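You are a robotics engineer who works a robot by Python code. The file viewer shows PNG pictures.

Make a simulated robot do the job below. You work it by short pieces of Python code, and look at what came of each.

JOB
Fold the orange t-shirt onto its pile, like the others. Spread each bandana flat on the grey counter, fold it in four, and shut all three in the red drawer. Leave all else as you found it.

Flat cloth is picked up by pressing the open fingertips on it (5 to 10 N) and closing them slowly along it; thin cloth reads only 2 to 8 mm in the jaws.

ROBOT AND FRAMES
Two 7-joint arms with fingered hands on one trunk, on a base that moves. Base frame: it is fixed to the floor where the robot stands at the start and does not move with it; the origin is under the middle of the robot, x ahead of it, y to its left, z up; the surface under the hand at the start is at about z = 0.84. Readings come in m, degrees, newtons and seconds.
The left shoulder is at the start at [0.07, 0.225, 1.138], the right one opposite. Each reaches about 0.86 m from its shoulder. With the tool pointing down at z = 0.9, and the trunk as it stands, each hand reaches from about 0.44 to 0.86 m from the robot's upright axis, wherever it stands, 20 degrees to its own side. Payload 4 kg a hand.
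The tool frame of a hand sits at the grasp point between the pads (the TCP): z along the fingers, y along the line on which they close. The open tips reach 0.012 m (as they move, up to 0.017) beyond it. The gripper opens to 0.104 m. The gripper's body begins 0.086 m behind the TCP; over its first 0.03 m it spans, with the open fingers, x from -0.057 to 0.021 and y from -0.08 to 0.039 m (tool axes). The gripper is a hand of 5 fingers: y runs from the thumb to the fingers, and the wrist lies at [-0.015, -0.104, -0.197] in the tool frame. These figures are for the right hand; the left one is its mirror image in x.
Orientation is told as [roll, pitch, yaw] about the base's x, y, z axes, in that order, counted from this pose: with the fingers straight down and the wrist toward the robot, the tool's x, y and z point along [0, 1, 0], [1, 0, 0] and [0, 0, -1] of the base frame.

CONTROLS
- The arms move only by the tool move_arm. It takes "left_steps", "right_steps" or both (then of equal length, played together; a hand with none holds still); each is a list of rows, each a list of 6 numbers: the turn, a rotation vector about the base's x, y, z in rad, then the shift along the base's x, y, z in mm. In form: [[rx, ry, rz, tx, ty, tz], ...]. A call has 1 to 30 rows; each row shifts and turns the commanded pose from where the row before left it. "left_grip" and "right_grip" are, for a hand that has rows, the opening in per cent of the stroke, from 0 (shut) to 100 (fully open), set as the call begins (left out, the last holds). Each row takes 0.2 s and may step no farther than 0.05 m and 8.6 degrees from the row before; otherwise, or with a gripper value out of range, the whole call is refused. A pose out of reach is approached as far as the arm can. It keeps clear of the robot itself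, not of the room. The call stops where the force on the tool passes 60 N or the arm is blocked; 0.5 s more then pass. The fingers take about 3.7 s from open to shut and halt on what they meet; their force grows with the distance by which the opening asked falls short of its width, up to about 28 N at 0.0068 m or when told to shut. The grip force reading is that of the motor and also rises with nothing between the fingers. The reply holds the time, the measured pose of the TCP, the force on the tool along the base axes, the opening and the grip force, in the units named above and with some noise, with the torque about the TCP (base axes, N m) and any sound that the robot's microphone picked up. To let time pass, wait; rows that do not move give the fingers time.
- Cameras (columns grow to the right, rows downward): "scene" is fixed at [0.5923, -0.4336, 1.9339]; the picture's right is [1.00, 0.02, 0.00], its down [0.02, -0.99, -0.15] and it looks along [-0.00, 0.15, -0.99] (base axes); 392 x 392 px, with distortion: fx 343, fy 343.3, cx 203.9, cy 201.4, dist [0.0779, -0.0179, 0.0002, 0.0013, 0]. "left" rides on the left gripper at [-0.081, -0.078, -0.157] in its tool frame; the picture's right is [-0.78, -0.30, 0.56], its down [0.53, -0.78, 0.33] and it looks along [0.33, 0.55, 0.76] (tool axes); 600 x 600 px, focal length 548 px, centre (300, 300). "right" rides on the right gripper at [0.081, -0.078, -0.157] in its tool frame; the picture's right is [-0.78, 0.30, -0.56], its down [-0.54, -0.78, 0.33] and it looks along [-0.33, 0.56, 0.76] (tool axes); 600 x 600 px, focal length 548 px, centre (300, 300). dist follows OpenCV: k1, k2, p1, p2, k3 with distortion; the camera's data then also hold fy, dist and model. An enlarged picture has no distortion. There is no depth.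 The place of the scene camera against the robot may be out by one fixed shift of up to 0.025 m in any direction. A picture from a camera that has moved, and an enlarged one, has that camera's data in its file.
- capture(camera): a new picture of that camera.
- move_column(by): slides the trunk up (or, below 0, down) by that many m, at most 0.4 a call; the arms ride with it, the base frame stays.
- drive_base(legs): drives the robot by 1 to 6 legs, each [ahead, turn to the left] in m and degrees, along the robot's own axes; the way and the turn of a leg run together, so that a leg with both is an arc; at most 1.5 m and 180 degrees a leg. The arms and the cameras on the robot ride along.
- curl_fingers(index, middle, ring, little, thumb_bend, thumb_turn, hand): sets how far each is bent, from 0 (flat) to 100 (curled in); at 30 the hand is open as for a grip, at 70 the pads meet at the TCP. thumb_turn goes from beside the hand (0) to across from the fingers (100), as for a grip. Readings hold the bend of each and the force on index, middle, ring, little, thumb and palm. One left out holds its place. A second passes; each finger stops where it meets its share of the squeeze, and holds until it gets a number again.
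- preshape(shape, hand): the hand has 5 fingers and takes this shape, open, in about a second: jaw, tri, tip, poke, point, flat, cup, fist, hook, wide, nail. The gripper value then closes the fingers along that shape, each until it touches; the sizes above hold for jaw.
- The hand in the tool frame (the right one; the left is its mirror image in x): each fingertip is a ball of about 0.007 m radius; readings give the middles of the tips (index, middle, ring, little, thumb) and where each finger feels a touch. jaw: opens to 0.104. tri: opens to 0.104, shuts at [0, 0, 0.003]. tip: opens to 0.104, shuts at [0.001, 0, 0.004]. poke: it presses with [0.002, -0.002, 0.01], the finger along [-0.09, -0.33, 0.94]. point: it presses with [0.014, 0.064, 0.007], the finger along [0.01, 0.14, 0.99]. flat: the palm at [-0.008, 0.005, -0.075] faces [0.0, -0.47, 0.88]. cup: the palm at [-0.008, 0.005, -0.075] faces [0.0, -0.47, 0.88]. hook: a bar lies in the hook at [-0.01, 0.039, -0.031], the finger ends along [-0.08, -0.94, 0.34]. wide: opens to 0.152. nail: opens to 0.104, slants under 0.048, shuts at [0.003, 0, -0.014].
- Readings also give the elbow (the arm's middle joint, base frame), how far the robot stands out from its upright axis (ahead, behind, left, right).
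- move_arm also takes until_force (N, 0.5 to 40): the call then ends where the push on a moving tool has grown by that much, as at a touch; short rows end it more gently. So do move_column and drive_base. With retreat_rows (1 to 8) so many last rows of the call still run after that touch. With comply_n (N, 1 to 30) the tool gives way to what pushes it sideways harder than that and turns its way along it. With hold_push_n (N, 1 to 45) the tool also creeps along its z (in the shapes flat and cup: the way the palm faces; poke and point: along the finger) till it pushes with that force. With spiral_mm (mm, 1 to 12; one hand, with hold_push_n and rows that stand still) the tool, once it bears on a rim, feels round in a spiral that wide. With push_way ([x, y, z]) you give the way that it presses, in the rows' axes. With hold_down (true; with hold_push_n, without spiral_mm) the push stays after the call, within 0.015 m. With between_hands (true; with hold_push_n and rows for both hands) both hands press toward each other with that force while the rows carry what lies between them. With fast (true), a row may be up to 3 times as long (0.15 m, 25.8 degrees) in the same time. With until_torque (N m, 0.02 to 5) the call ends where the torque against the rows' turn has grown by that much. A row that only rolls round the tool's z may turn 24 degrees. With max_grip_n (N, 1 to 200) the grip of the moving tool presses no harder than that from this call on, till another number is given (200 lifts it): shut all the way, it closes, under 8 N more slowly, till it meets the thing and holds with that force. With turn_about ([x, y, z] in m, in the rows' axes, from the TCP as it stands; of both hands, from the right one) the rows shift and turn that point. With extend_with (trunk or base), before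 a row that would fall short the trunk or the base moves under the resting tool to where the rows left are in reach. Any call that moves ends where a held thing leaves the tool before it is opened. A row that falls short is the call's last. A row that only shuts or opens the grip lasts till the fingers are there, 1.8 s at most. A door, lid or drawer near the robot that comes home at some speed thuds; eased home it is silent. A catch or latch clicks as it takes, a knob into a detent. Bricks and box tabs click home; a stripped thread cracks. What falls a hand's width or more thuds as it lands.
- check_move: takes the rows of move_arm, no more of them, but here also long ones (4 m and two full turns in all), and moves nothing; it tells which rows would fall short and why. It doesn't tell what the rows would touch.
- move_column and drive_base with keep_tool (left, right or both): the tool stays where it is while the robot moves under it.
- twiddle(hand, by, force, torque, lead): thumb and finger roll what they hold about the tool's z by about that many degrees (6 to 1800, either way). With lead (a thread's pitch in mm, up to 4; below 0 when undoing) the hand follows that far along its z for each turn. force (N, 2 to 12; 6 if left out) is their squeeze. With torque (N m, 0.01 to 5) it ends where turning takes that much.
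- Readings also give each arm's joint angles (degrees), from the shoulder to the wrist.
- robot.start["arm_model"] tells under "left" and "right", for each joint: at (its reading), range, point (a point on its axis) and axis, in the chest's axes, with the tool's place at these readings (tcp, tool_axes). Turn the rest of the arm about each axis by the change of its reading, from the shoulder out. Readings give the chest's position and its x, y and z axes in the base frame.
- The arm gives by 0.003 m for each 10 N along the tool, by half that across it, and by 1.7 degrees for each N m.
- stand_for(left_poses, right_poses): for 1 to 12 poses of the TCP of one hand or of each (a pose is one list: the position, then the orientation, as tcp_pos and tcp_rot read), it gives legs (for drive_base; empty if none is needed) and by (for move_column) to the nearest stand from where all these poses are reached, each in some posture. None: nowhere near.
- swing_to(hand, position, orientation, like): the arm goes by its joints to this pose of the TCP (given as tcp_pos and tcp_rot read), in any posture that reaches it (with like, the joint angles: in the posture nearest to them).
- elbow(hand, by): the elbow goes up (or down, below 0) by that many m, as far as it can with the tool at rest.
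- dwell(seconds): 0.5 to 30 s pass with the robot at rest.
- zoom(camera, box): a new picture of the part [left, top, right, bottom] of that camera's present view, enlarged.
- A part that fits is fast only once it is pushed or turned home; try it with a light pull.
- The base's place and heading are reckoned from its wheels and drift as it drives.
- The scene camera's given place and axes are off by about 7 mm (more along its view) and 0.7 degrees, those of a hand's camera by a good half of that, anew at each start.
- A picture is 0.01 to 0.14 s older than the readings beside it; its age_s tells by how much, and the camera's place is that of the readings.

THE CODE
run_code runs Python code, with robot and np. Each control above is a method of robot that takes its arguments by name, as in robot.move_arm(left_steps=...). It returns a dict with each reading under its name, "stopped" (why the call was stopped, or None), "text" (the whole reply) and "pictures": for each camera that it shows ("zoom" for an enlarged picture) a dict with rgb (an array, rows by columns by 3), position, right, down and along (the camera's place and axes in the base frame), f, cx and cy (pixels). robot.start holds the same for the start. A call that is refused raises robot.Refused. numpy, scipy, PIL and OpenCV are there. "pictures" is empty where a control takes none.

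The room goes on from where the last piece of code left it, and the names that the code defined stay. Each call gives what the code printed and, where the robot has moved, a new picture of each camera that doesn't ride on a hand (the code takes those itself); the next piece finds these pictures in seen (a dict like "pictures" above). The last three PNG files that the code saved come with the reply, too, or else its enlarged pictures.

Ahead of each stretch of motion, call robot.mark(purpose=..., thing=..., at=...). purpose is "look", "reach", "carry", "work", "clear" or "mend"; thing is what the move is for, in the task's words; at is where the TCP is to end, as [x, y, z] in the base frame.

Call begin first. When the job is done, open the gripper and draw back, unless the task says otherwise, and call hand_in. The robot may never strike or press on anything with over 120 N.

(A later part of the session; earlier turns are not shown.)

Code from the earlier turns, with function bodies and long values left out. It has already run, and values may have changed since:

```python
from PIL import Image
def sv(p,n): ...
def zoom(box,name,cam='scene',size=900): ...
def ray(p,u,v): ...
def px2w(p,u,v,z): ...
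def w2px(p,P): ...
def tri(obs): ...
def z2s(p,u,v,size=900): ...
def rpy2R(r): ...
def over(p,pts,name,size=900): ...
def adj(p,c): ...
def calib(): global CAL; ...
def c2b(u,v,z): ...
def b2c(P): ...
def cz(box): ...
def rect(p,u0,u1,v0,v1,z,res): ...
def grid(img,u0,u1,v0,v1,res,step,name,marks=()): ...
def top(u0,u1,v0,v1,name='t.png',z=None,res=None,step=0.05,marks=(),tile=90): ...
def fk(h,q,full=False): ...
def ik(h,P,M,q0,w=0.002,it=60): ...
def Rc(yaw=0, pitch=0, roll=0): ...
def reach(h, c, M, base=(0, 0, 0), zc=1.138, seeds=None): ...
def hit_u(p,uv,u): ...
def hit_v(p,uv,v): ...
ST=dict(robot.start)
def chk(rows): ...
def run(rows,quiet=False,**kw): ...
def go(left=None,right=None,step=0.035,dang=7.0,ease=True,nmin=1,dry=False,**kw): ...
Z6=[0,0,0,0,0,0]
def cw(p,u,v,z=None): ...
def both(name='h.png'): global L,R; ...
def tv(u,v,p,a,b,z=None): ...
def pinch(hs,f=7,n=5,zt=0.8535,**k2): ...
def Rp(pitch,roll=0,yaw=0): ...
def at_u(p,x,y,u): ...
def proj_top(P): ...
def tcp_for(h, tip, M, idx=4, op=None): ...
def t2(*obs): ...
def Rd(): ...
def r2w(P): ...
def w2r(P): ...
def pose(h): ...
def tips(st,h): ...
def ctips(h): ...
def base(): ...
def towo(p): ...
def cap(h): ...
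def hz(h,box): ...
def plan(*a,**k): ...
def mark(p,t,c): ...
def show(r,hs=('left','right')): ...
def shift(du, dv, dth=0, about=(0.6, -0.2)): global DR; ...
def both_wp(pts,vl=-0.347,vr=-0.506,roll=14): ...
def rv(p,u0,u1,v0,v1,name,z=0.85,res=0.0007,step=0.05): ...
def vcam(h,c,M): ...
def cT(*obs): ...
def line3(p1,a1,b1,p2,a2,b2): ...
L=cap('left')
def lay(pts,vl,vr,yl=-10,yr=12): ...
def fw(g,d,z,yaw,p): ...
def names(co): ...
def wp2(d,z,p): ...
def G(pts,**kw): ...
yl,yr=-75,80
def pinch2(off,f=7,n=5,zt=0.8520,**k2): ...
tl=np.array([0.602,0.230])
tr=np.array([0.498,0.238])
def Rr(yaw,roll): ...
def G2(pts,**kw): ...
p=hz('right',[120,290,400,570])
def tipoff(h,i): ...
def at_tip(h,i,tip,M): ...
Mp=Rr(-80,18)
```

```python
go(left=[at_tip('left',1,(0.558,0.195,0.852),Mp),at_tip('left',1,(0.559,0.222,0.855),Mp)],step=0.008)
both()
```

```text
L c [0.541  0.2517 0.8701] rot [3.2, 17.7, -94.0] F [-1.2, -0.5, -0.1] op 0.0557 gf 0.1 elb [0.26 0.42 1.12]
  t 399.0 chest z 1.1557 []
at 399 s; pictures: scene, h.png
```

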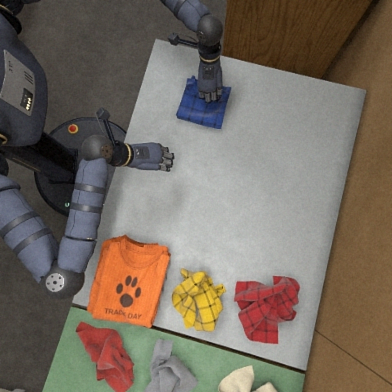

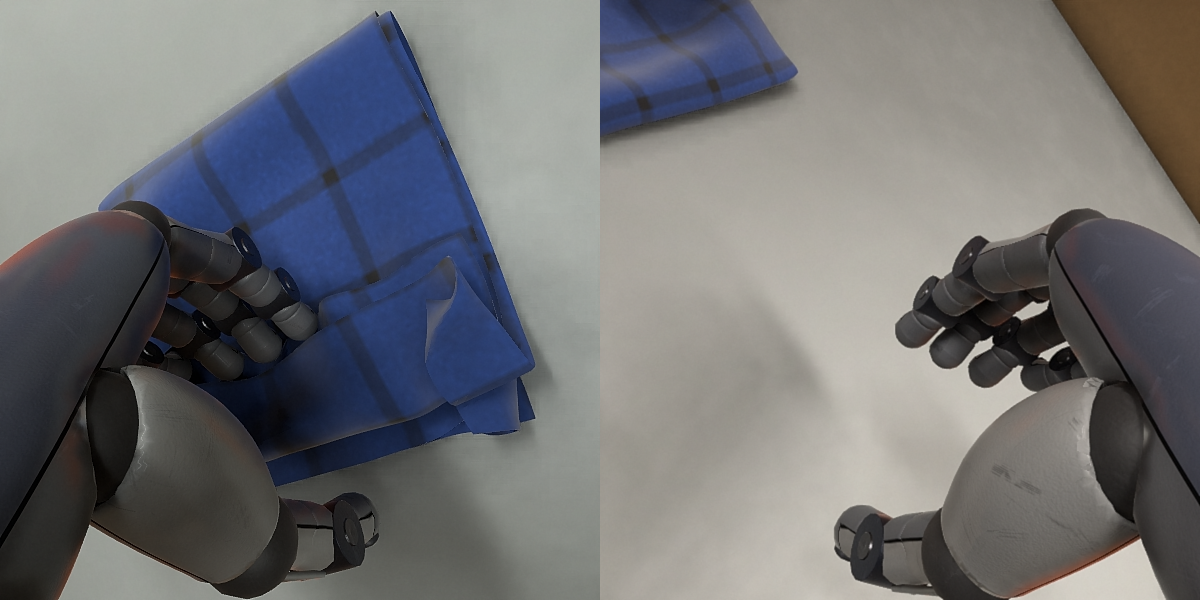

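```python
p=hz('left',[170,240,450,520]); Image.fromarray(p['rgb']).resize((1000,1000),Image.LANCZOS).save('z.png'); top(0.42,0.68,0.08,0.34)
```

```text
top: u=0.680-row*0.00026, v=0.340-col*0.00026
at 399 s; pictures: z.png, t.png
```

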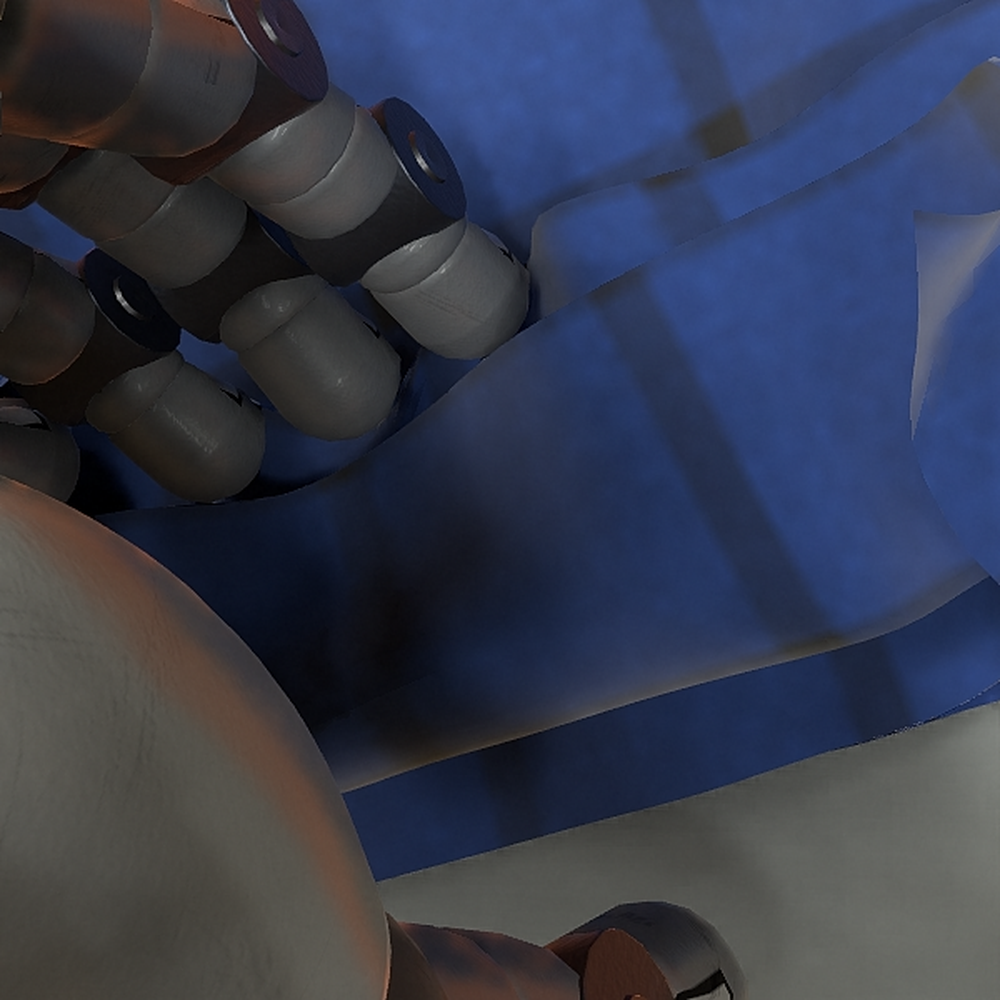

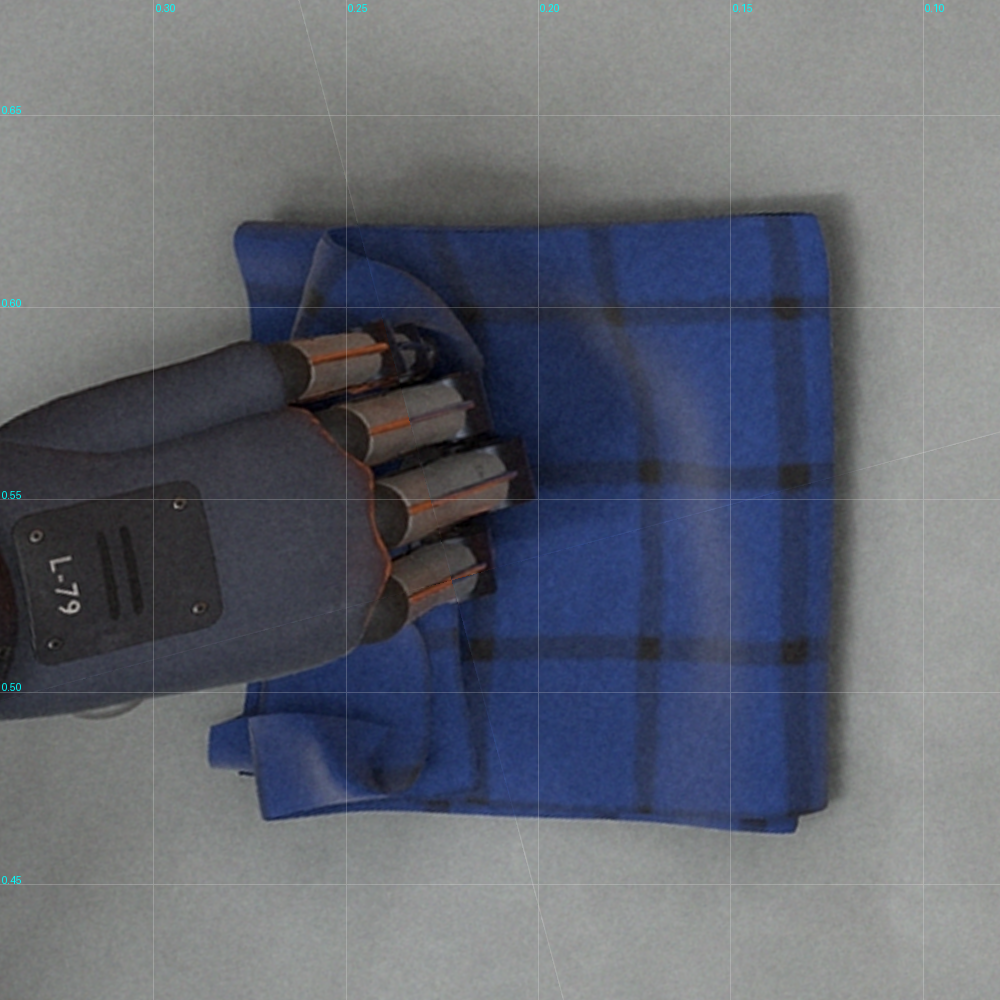

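```python
go(left=[at_tip('left',1,(0.559,0.26,0.854),Mp),at_tip('left',1,(0.559,0.30,0.855),Mp),at_tip('left',1,(0.555,0.318,0.885),Rr(-72,12))],step=0.009)
both(); top(0.42,0.68,0.08,0.34)
```

```text
L c [0.5329 0.3483 0.8953] rot [3.9, 11.6, -85.9] F [0.6, 0.4, -0.6] op 0.0557 gf 0.0 elb [0.21 0.47 1.13]
  t 402.4 chest z 1.1565 []
top: u=0.680-row*0.00026, v=0.340-col*0.00026
at 403 s; pictures: scene, h.png, t.png
```

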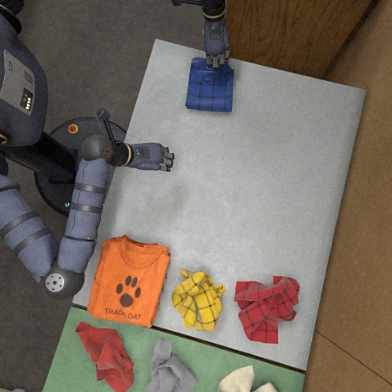

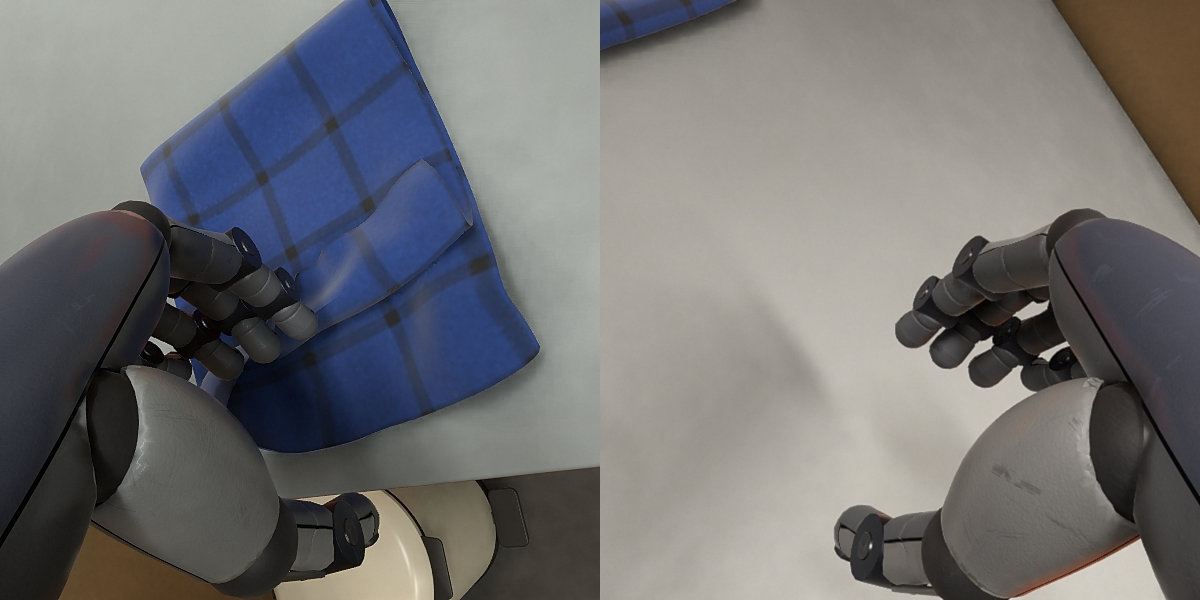

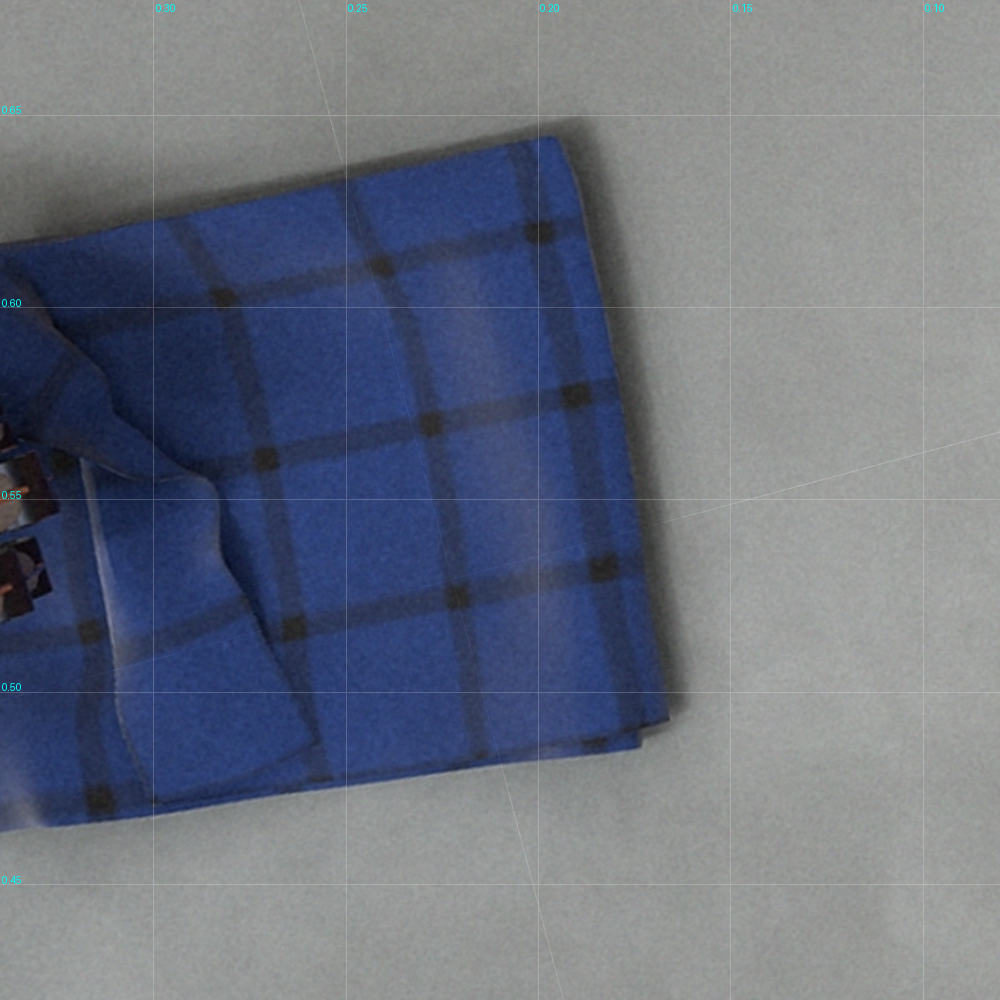

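```python
top(0.40,0.70,0.12,0.42); p=hz('left',[120,100,560,540]); Image.fromarray(p['rgb']).resize((1000,1000),Image.LANCZOS).save('z.png')
print(cw(L,540,350,0.845),cw(L,262,450,0.845),cw(L,423,159,0.85),cw(L,472,222,0.85),cw(L,385,0,0.85))
```

```text
top: u=0.700-row*0.00030, v=0.420-col*0.00030
[0.4638 0.3393 0.845 ] [0.5938 0.3572 0.845 ] [0.4869 0.2531 0.85  ] [0.4744 0.2863 0.85  ] [0.4864 0.1723 0.85  ]
at 403 s; pictures: t.png, z.png
```

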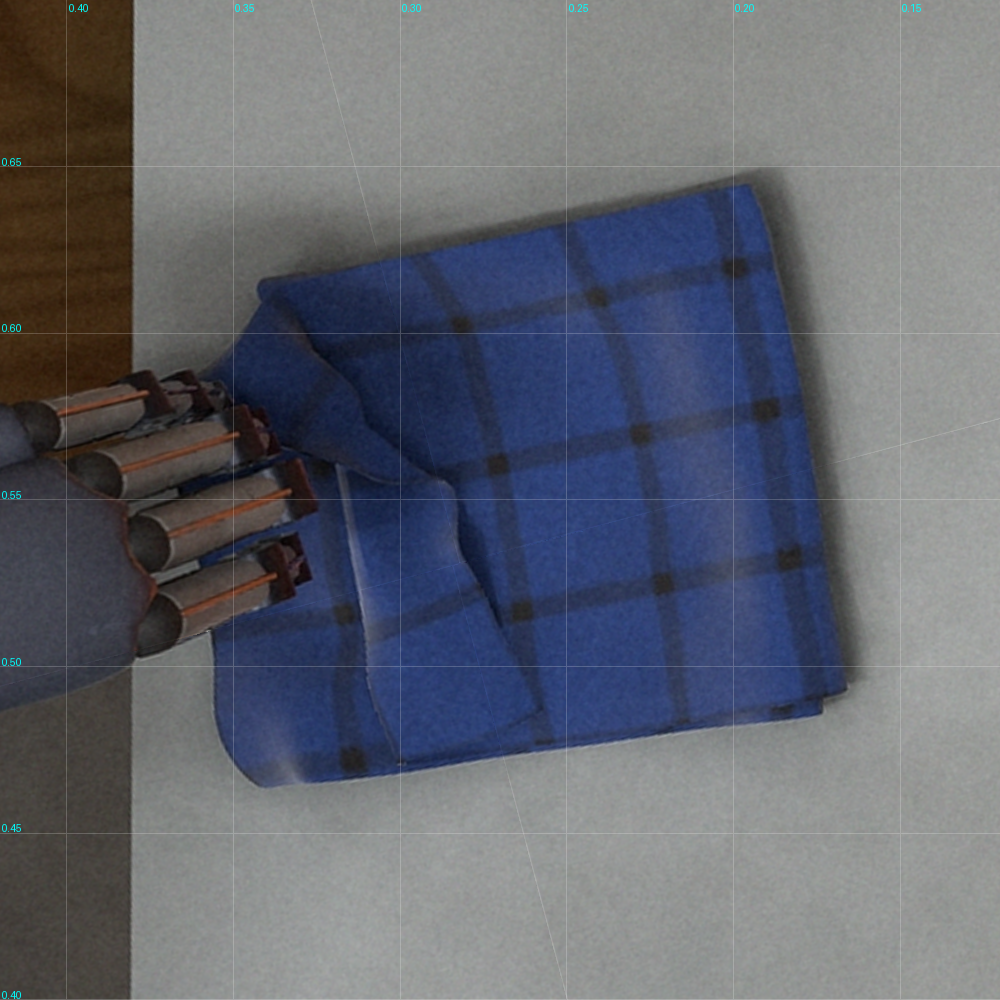

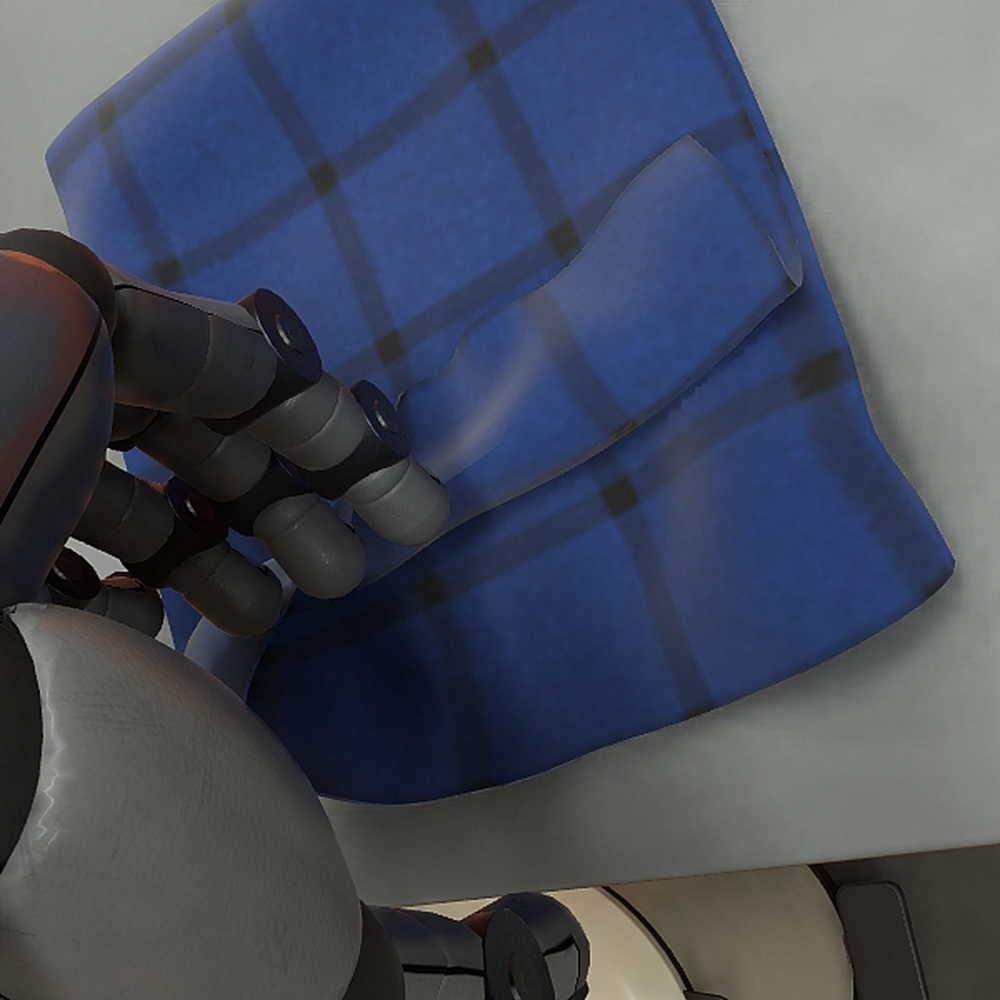

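```python
Mp=Rr(-76,14)
Mr=Rc(58,28)
tR=tuple(tcp_for('right',(0.592,0.208,0.862),Mr,4,12))
rows=go(left=[((0.515,0.32,0.90),Rr(-74,13)),at_tip('left',1,(0.511,0.243,0.88),Mp),at_tip('left',1,(0.512,0.238,0.862),Mp)],
   right=[((0.53,0.08,0.94),Rc(42,14)),((tR[0]-0.005,tR[1]-0.015,0.895),Mr),(tR,Mr)],step=0.03,dry=True)
```

```text
14 rows every row is in reach
left fingertips at the last pose, as now bent (base frame): [[0.548, 0.1, 0.862], [0.565, 0.099, 0.862], [0.582, 0.098, 0.866], [0.595, 0.093, 0.879], [0.554, 0.169, 0.88]]
right fingertips at the last pose, as now bent (base frame): [[0.663, 0.085, 0.884], [0.675, 0.073, 0.885], [0.685, 0.06, 0.888], [0.692, 0.047, 0.9], [0.621, 0.036, 0.851]]
at 403 s; pictures: scene
```

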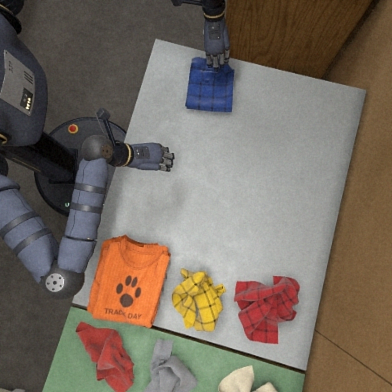

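```python
mark('mend','blue bandana',tR)
run(rows,right_grip=12)
show(robot.move_arm(right_steps=[[0,0,0,0,0,-7],[0,0,0,0,0,-5]]+[Z6]*4,hold_push_n=7,push_way=[0,0,-1],hold_down=True),['right'])
both(); print(ctips('left'),ctips('right'))
```

```text
L c [0.4926 0.2675 0.8739] rot [3.1, 13.7, -89.9] F [0.6, 0.1, 0.5] op 0.0557 gf 0.0 elb [0.21 0.47 1.12]
R c [0.5973 0.2178 0.8709] rot [0.0, -27.9, 43.7] F [-1.2, -2.5, -1.0] op 0.0113 gf 0.0 elb [ 0.42 -0.24  1.04]
  t 405.9 chest z 1.157 []
R c [0.5977 0.2173 0.8567] rot [0.0, -28.4, 43.7] F [0.6, -0.2, 8.6] op 0.0125 gf 0.1 elb [ 0.41 -0.24  1.03]
  t 407.6 chest z 1.157 ['right_still pressing with: 7']
[[0.4939 0.2334 0.8621]
 [0.5113 0.2371 0.8626]
 [0.5278 0.2404 0.8673]
 [0.5419 0.239  0.8796]
 [0.4832 0.3017 0.8797]] [[0.5996 0.2323 0.859 ]
 [0.6137 0.2237 0.8586]
 [0.6279 0.213  0.8622]
 [0.6379 0.2019 0.8745]
 [0.5937 0.2106 0.8504]]
at 408 s; pictures: scene, h.png
```

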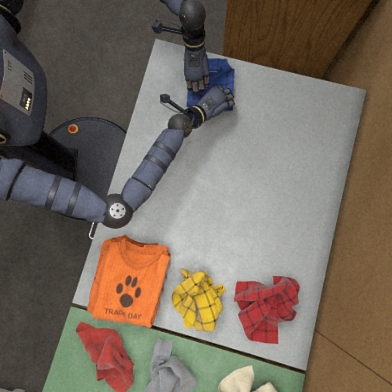

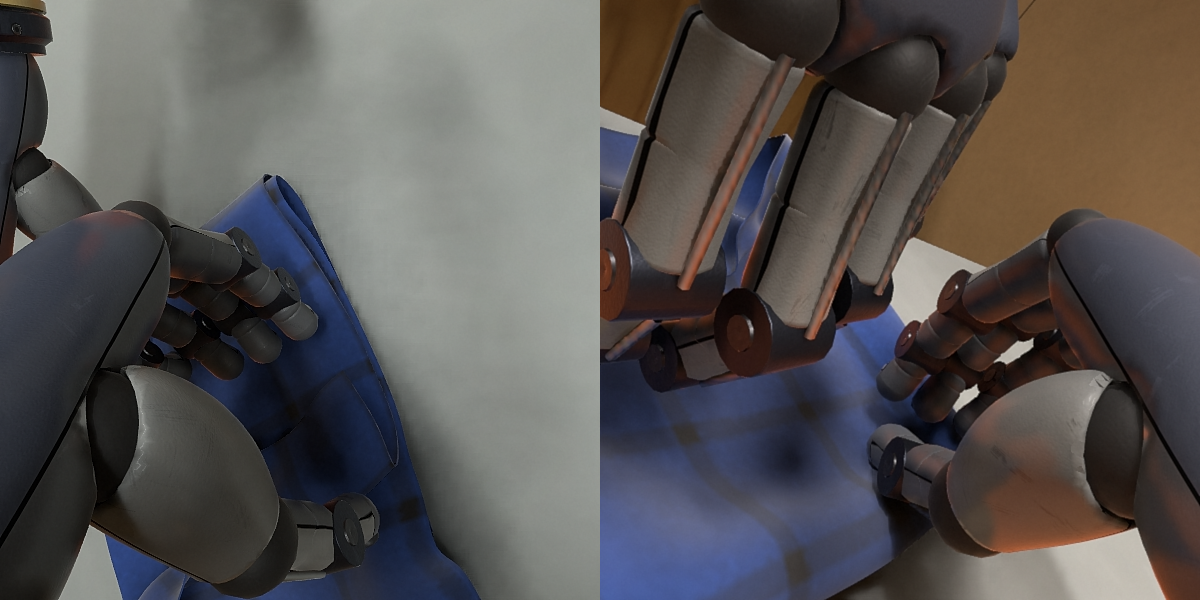

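```python
go(left=[at_tip('left',1,(0.519,0.245,0.8505),Mp),at_tip('left',1,(0.513,0.272,0.8495),Mp),at_tip('left',1,(0.507,0.295,0.850),Mp)],step=0.007)
both(); print(ctips('left'))
```

```text
L c [0.4875 0.3251 0.8626] rot [3.6, 13.2, -89.9] F [-0.1, -1.5, 0.9] op 0.0566 gf 0.0 elb [0.19 0.49 1.12]
  t 410.5 chest z 1.157 ['right_still pressing with: 7']
[[0.4893 0.2934 0.8503]
 [0.5073 0.2948 0.8509]
 [0.5237 0.2981 0.8557]
 [0.5377 0.2967 0.8682]
 [0.4782 0.3611 0.8673]]
at 410 s; pictures: scene, h.png
```

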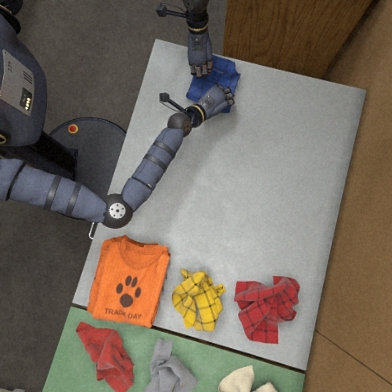

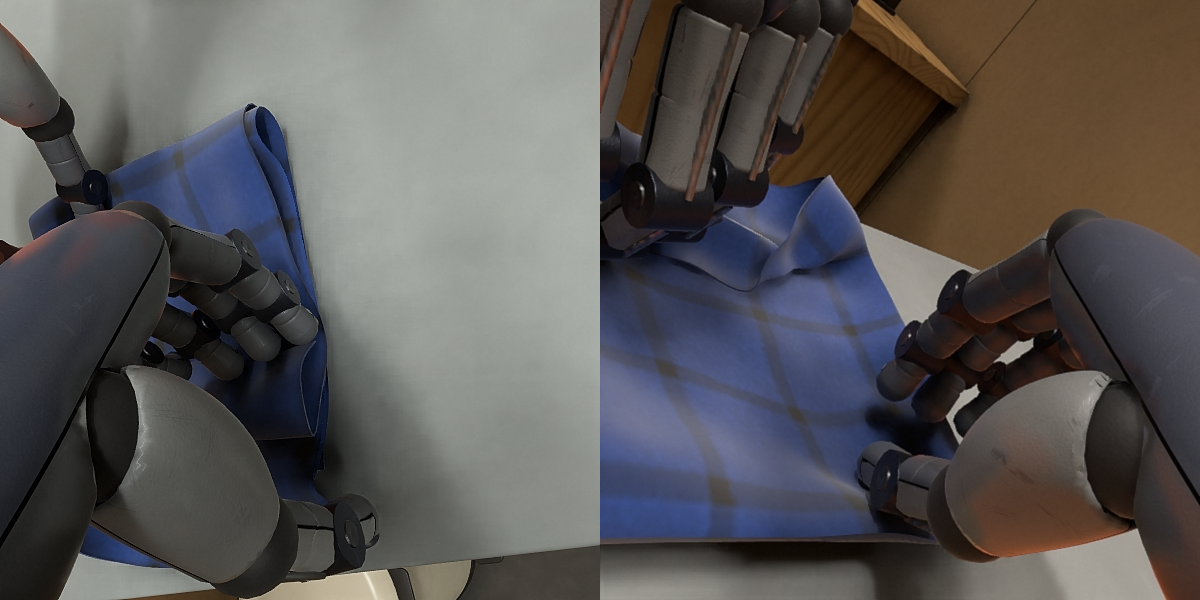

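```python
top(0.42,0.72,0.12,0.42); p=hz('left',[170,270,410,510]); Image.fromarray(p['rgb']).resize((900,900),Image.LANCZOS).save('z.png')
print(cw(L,323,470,0.845),cw(L,255,104,0.85),cw(L,315,435,0.856),cw(L,315,343,0.853)); print(ctips('right'),ST['right_ft_force'])
```

```text
top: u=0.720-row*0.00030, v=0.420-col*0.00030
[0.4986 0.3448 0.845 ] [0.4865 0.1934 0.85  ] [0.492  0.3323 0.856 ] [0.4847 0.3005 0.853 ]
[[0.5981 0.233  0.8635]
 [0.6122 0.2245 0.8631]
 [0.6264 0.2138 0.8667]
 [0.6364 0.2027 0.879 ]
 [0.5905 0.2075 0.85  ]] [-2.9, -1.7, 7.6]
at 410 s; pictures: t.png, z.png
```

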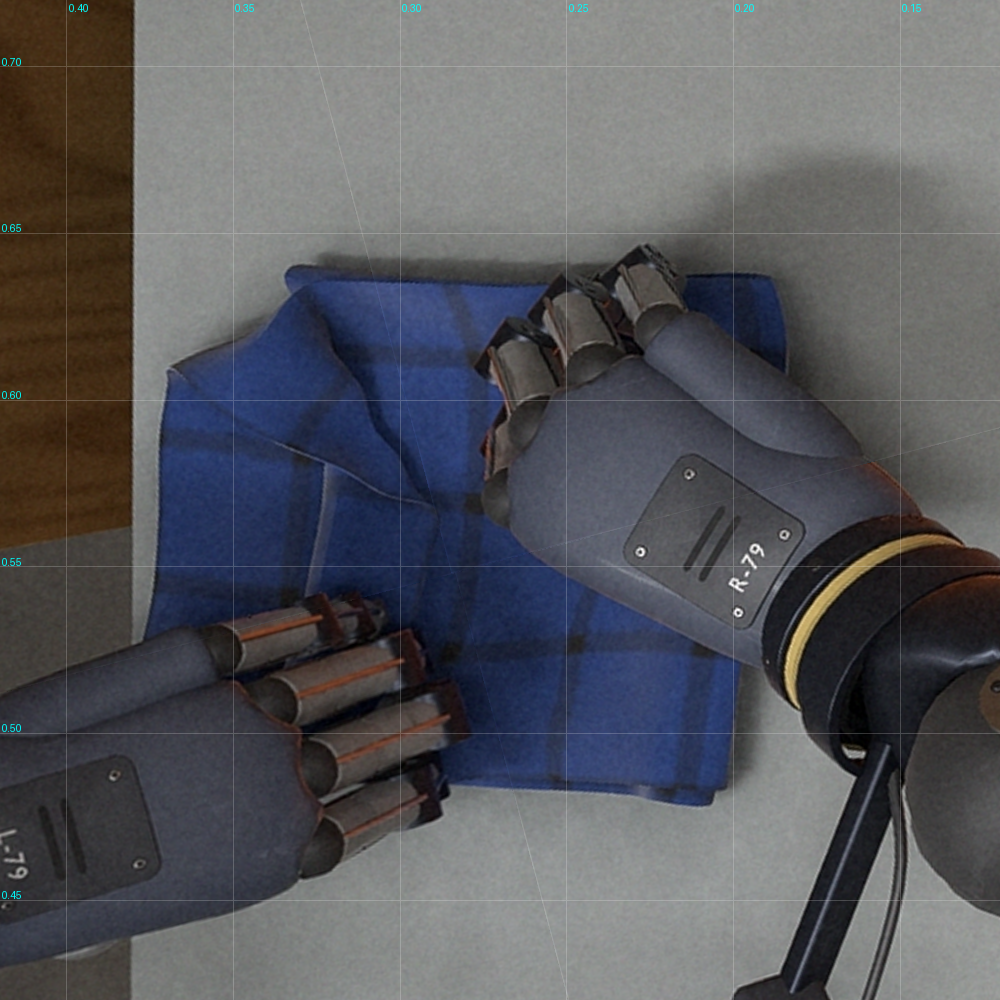

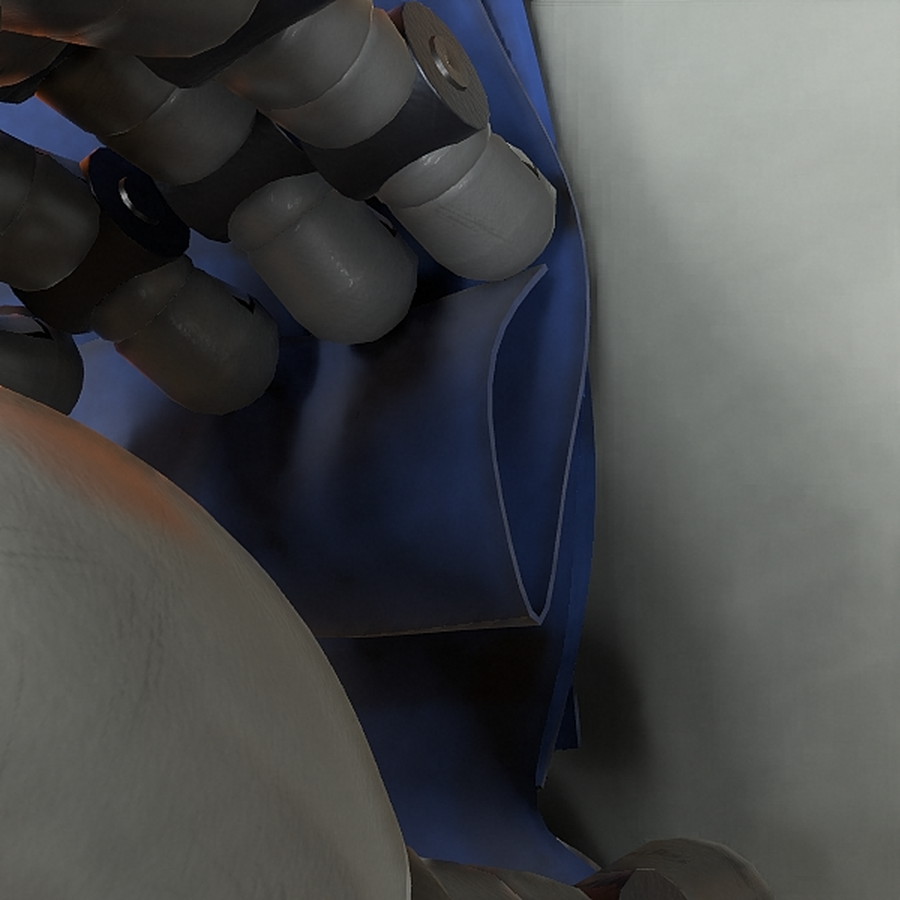

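```python
go(left=[at_tip('left',1,(0.511,0.312,0.853),Mp),at_tip('left',1,(0.514,0.335,0.8555),Mp)],step=0.007)
both(); p=hz('left',[170,270,410,510]); Image.fromarray(p['rgb']).resize((900,900),Image.LANCZOS).save('z.png'); top(0.42,0.72,0.12,0.42)
```

```text
L c [0.4947 0.3659 0.8666] rot [3.6, 13.7, -89.9] F [-1.7, -0.4, -0.3] op 0.0571 gf 0.0 elb [0.18 0.49 1.12]
  t 413.2 chest z 1.1572 ['right_still pressing with: 7']
top: u=0.720-row*0.00030, v=0.420-col*0.00030
at 413 s; pictures: scene, h.png, z.png, t.png
```

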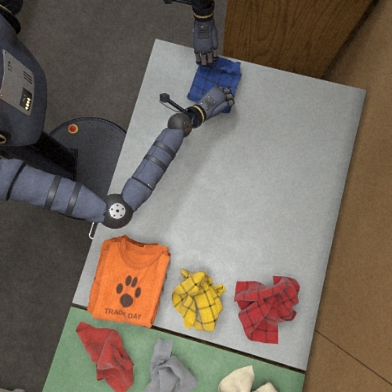

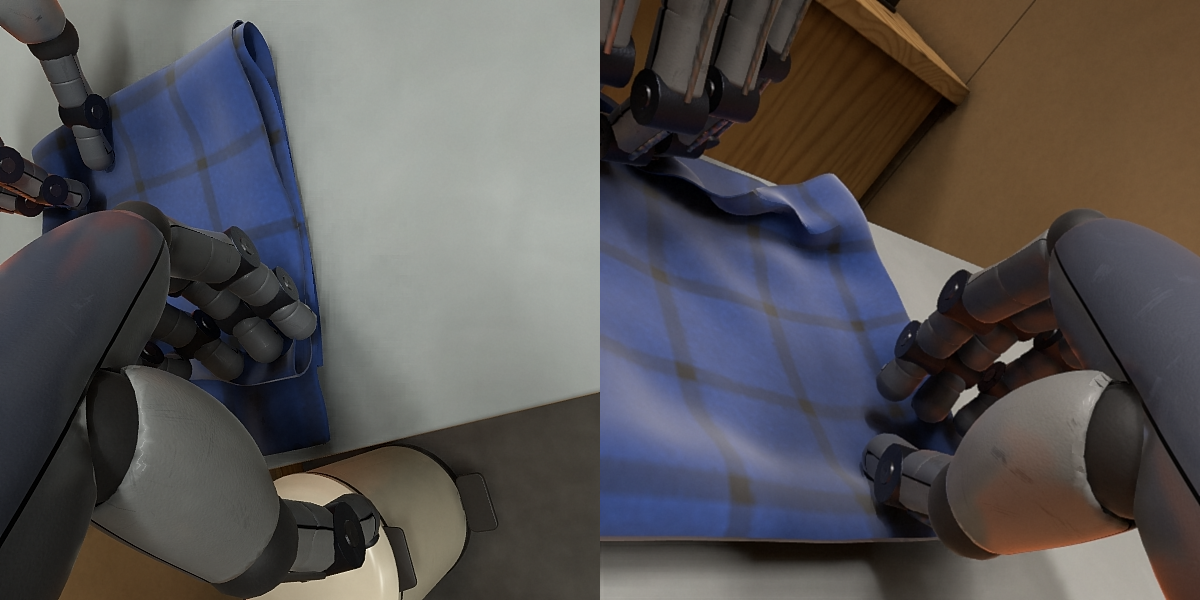

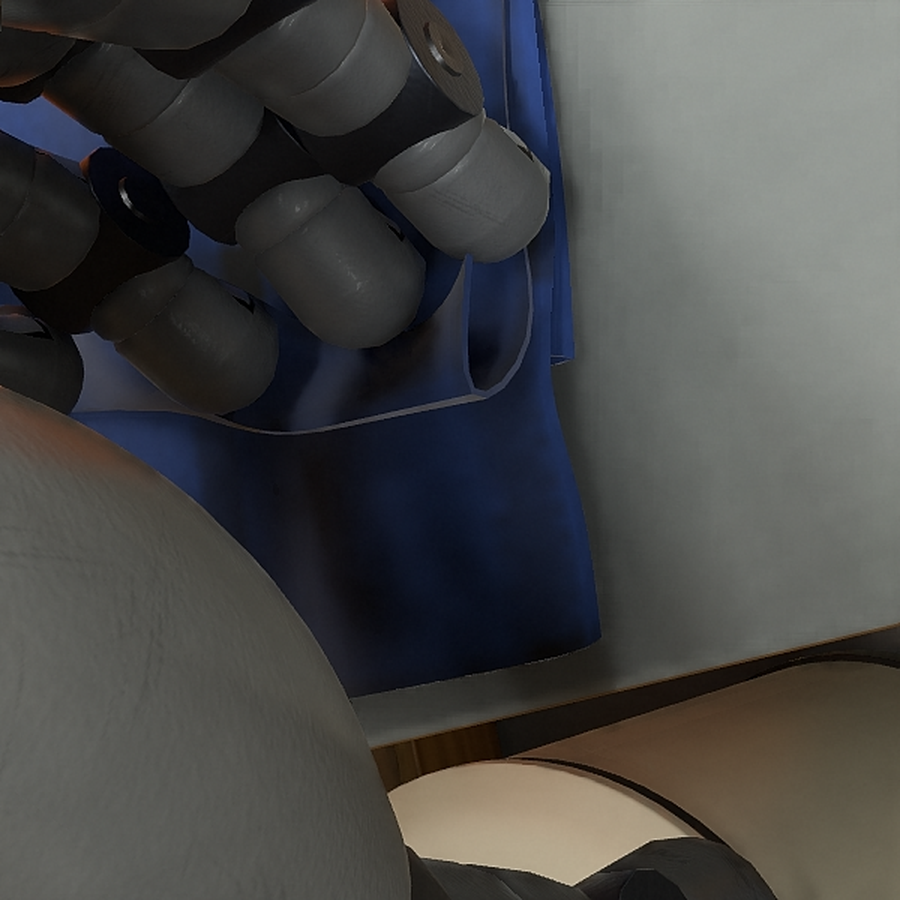

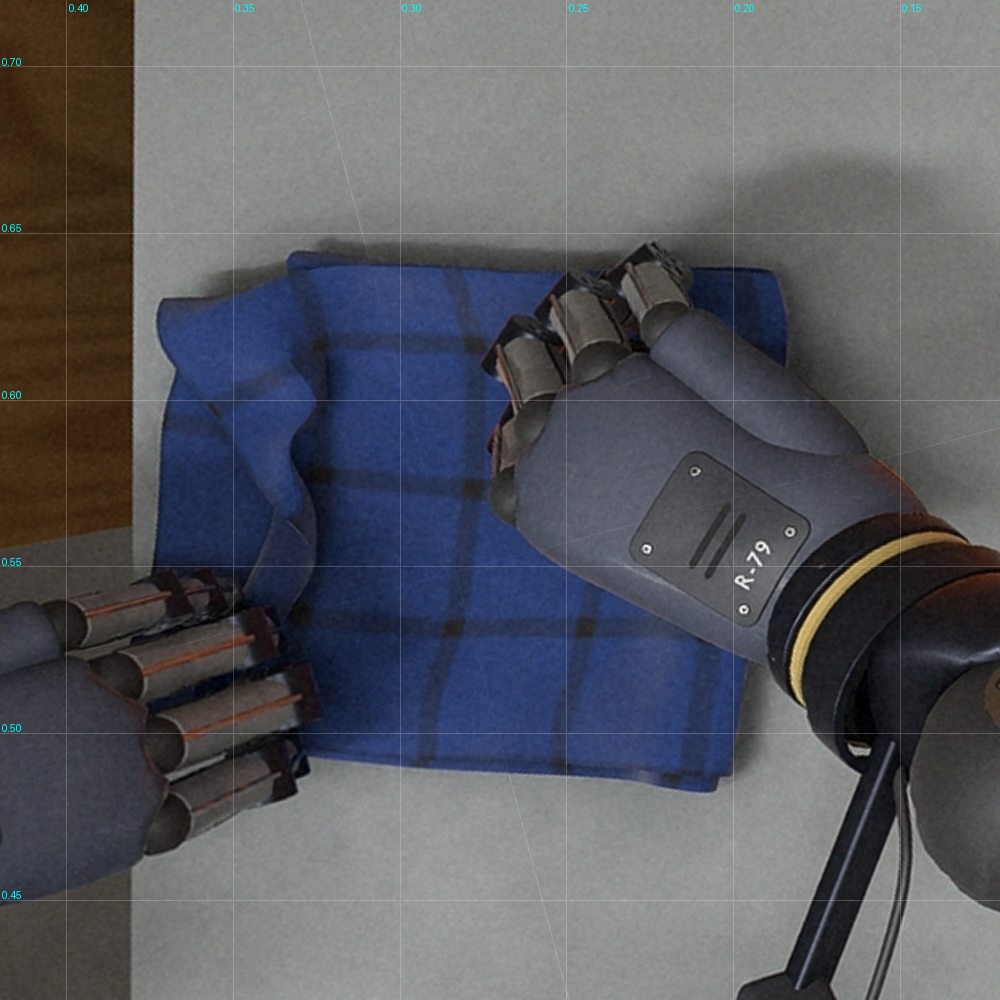

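```python
go(left=[at_tip('left',1,(0.517,0.36,0.855),Mp),at_tip('left',1,(0.519,0.385,0.855),Mp),at_tip('left',1,(0.50,0.40,0.90),Rr(-66,10))],step=0.009)
both(); top(0.42,0.72,0.12,0.42)
```

```text
L c [0.4758 0.4269 0.908 ] rot [4.0, 9.1, -79.9] F [-0.5, 0.9, -0.1] op 0.0571 gf 0.0 elb [0.14 0.52 1.13]
  t 416.4 chest z 1.1556 ['right_still pressing with: 7']
top: u=0.720-row*0.00030, v=0.420-col*0.00030
at 416 s; pictures: scene, h.png, t.png
```

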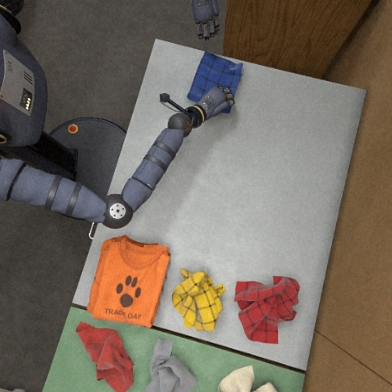

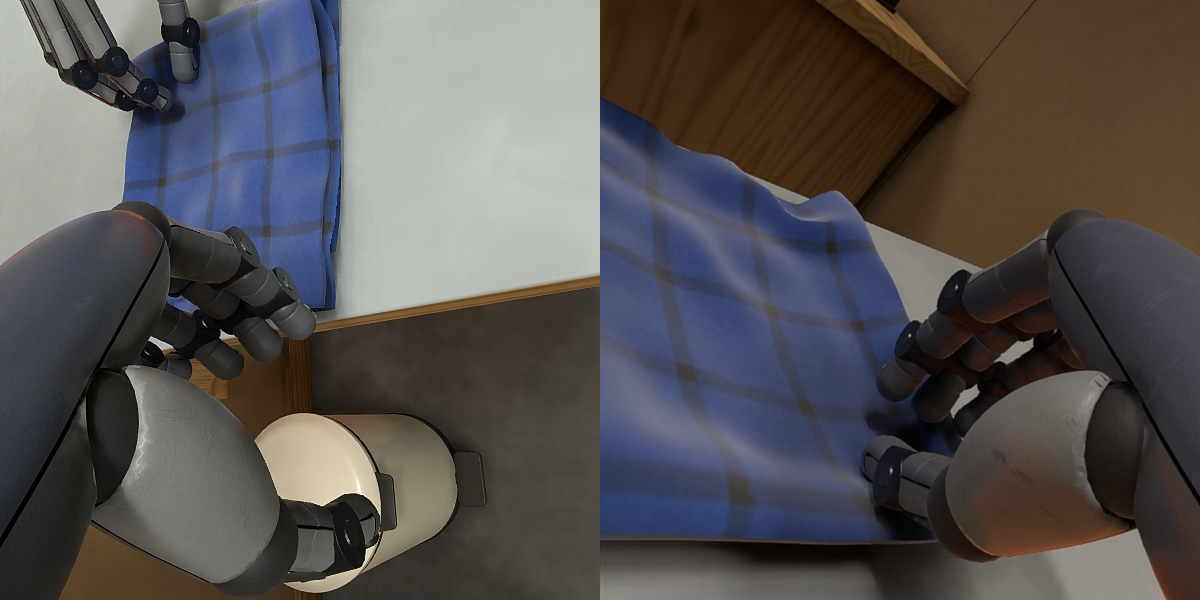

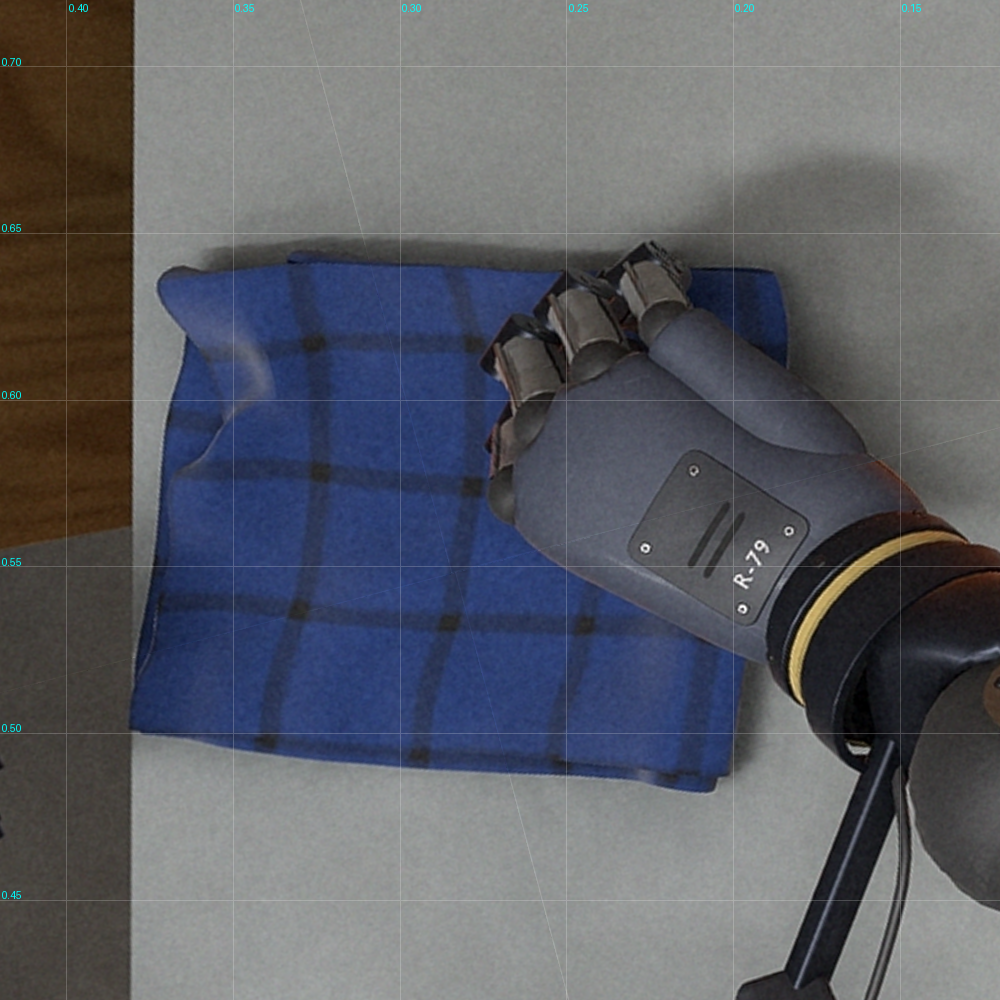

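```python
top(0.58,0.81,-0.55,-0.32,'y.png',z=0.845,tile=50); top(0.77,1.03,-0.53,-0.27,'r.png',z=0.845,tile=50)
```

```text
top: u=0.810-row*0.00023, v=-0.320-col*0.00023
top: u=1.030-row*0.00026, v=-0.270-col*0.00026
at 416 s; pictures: y.png, r.png
```

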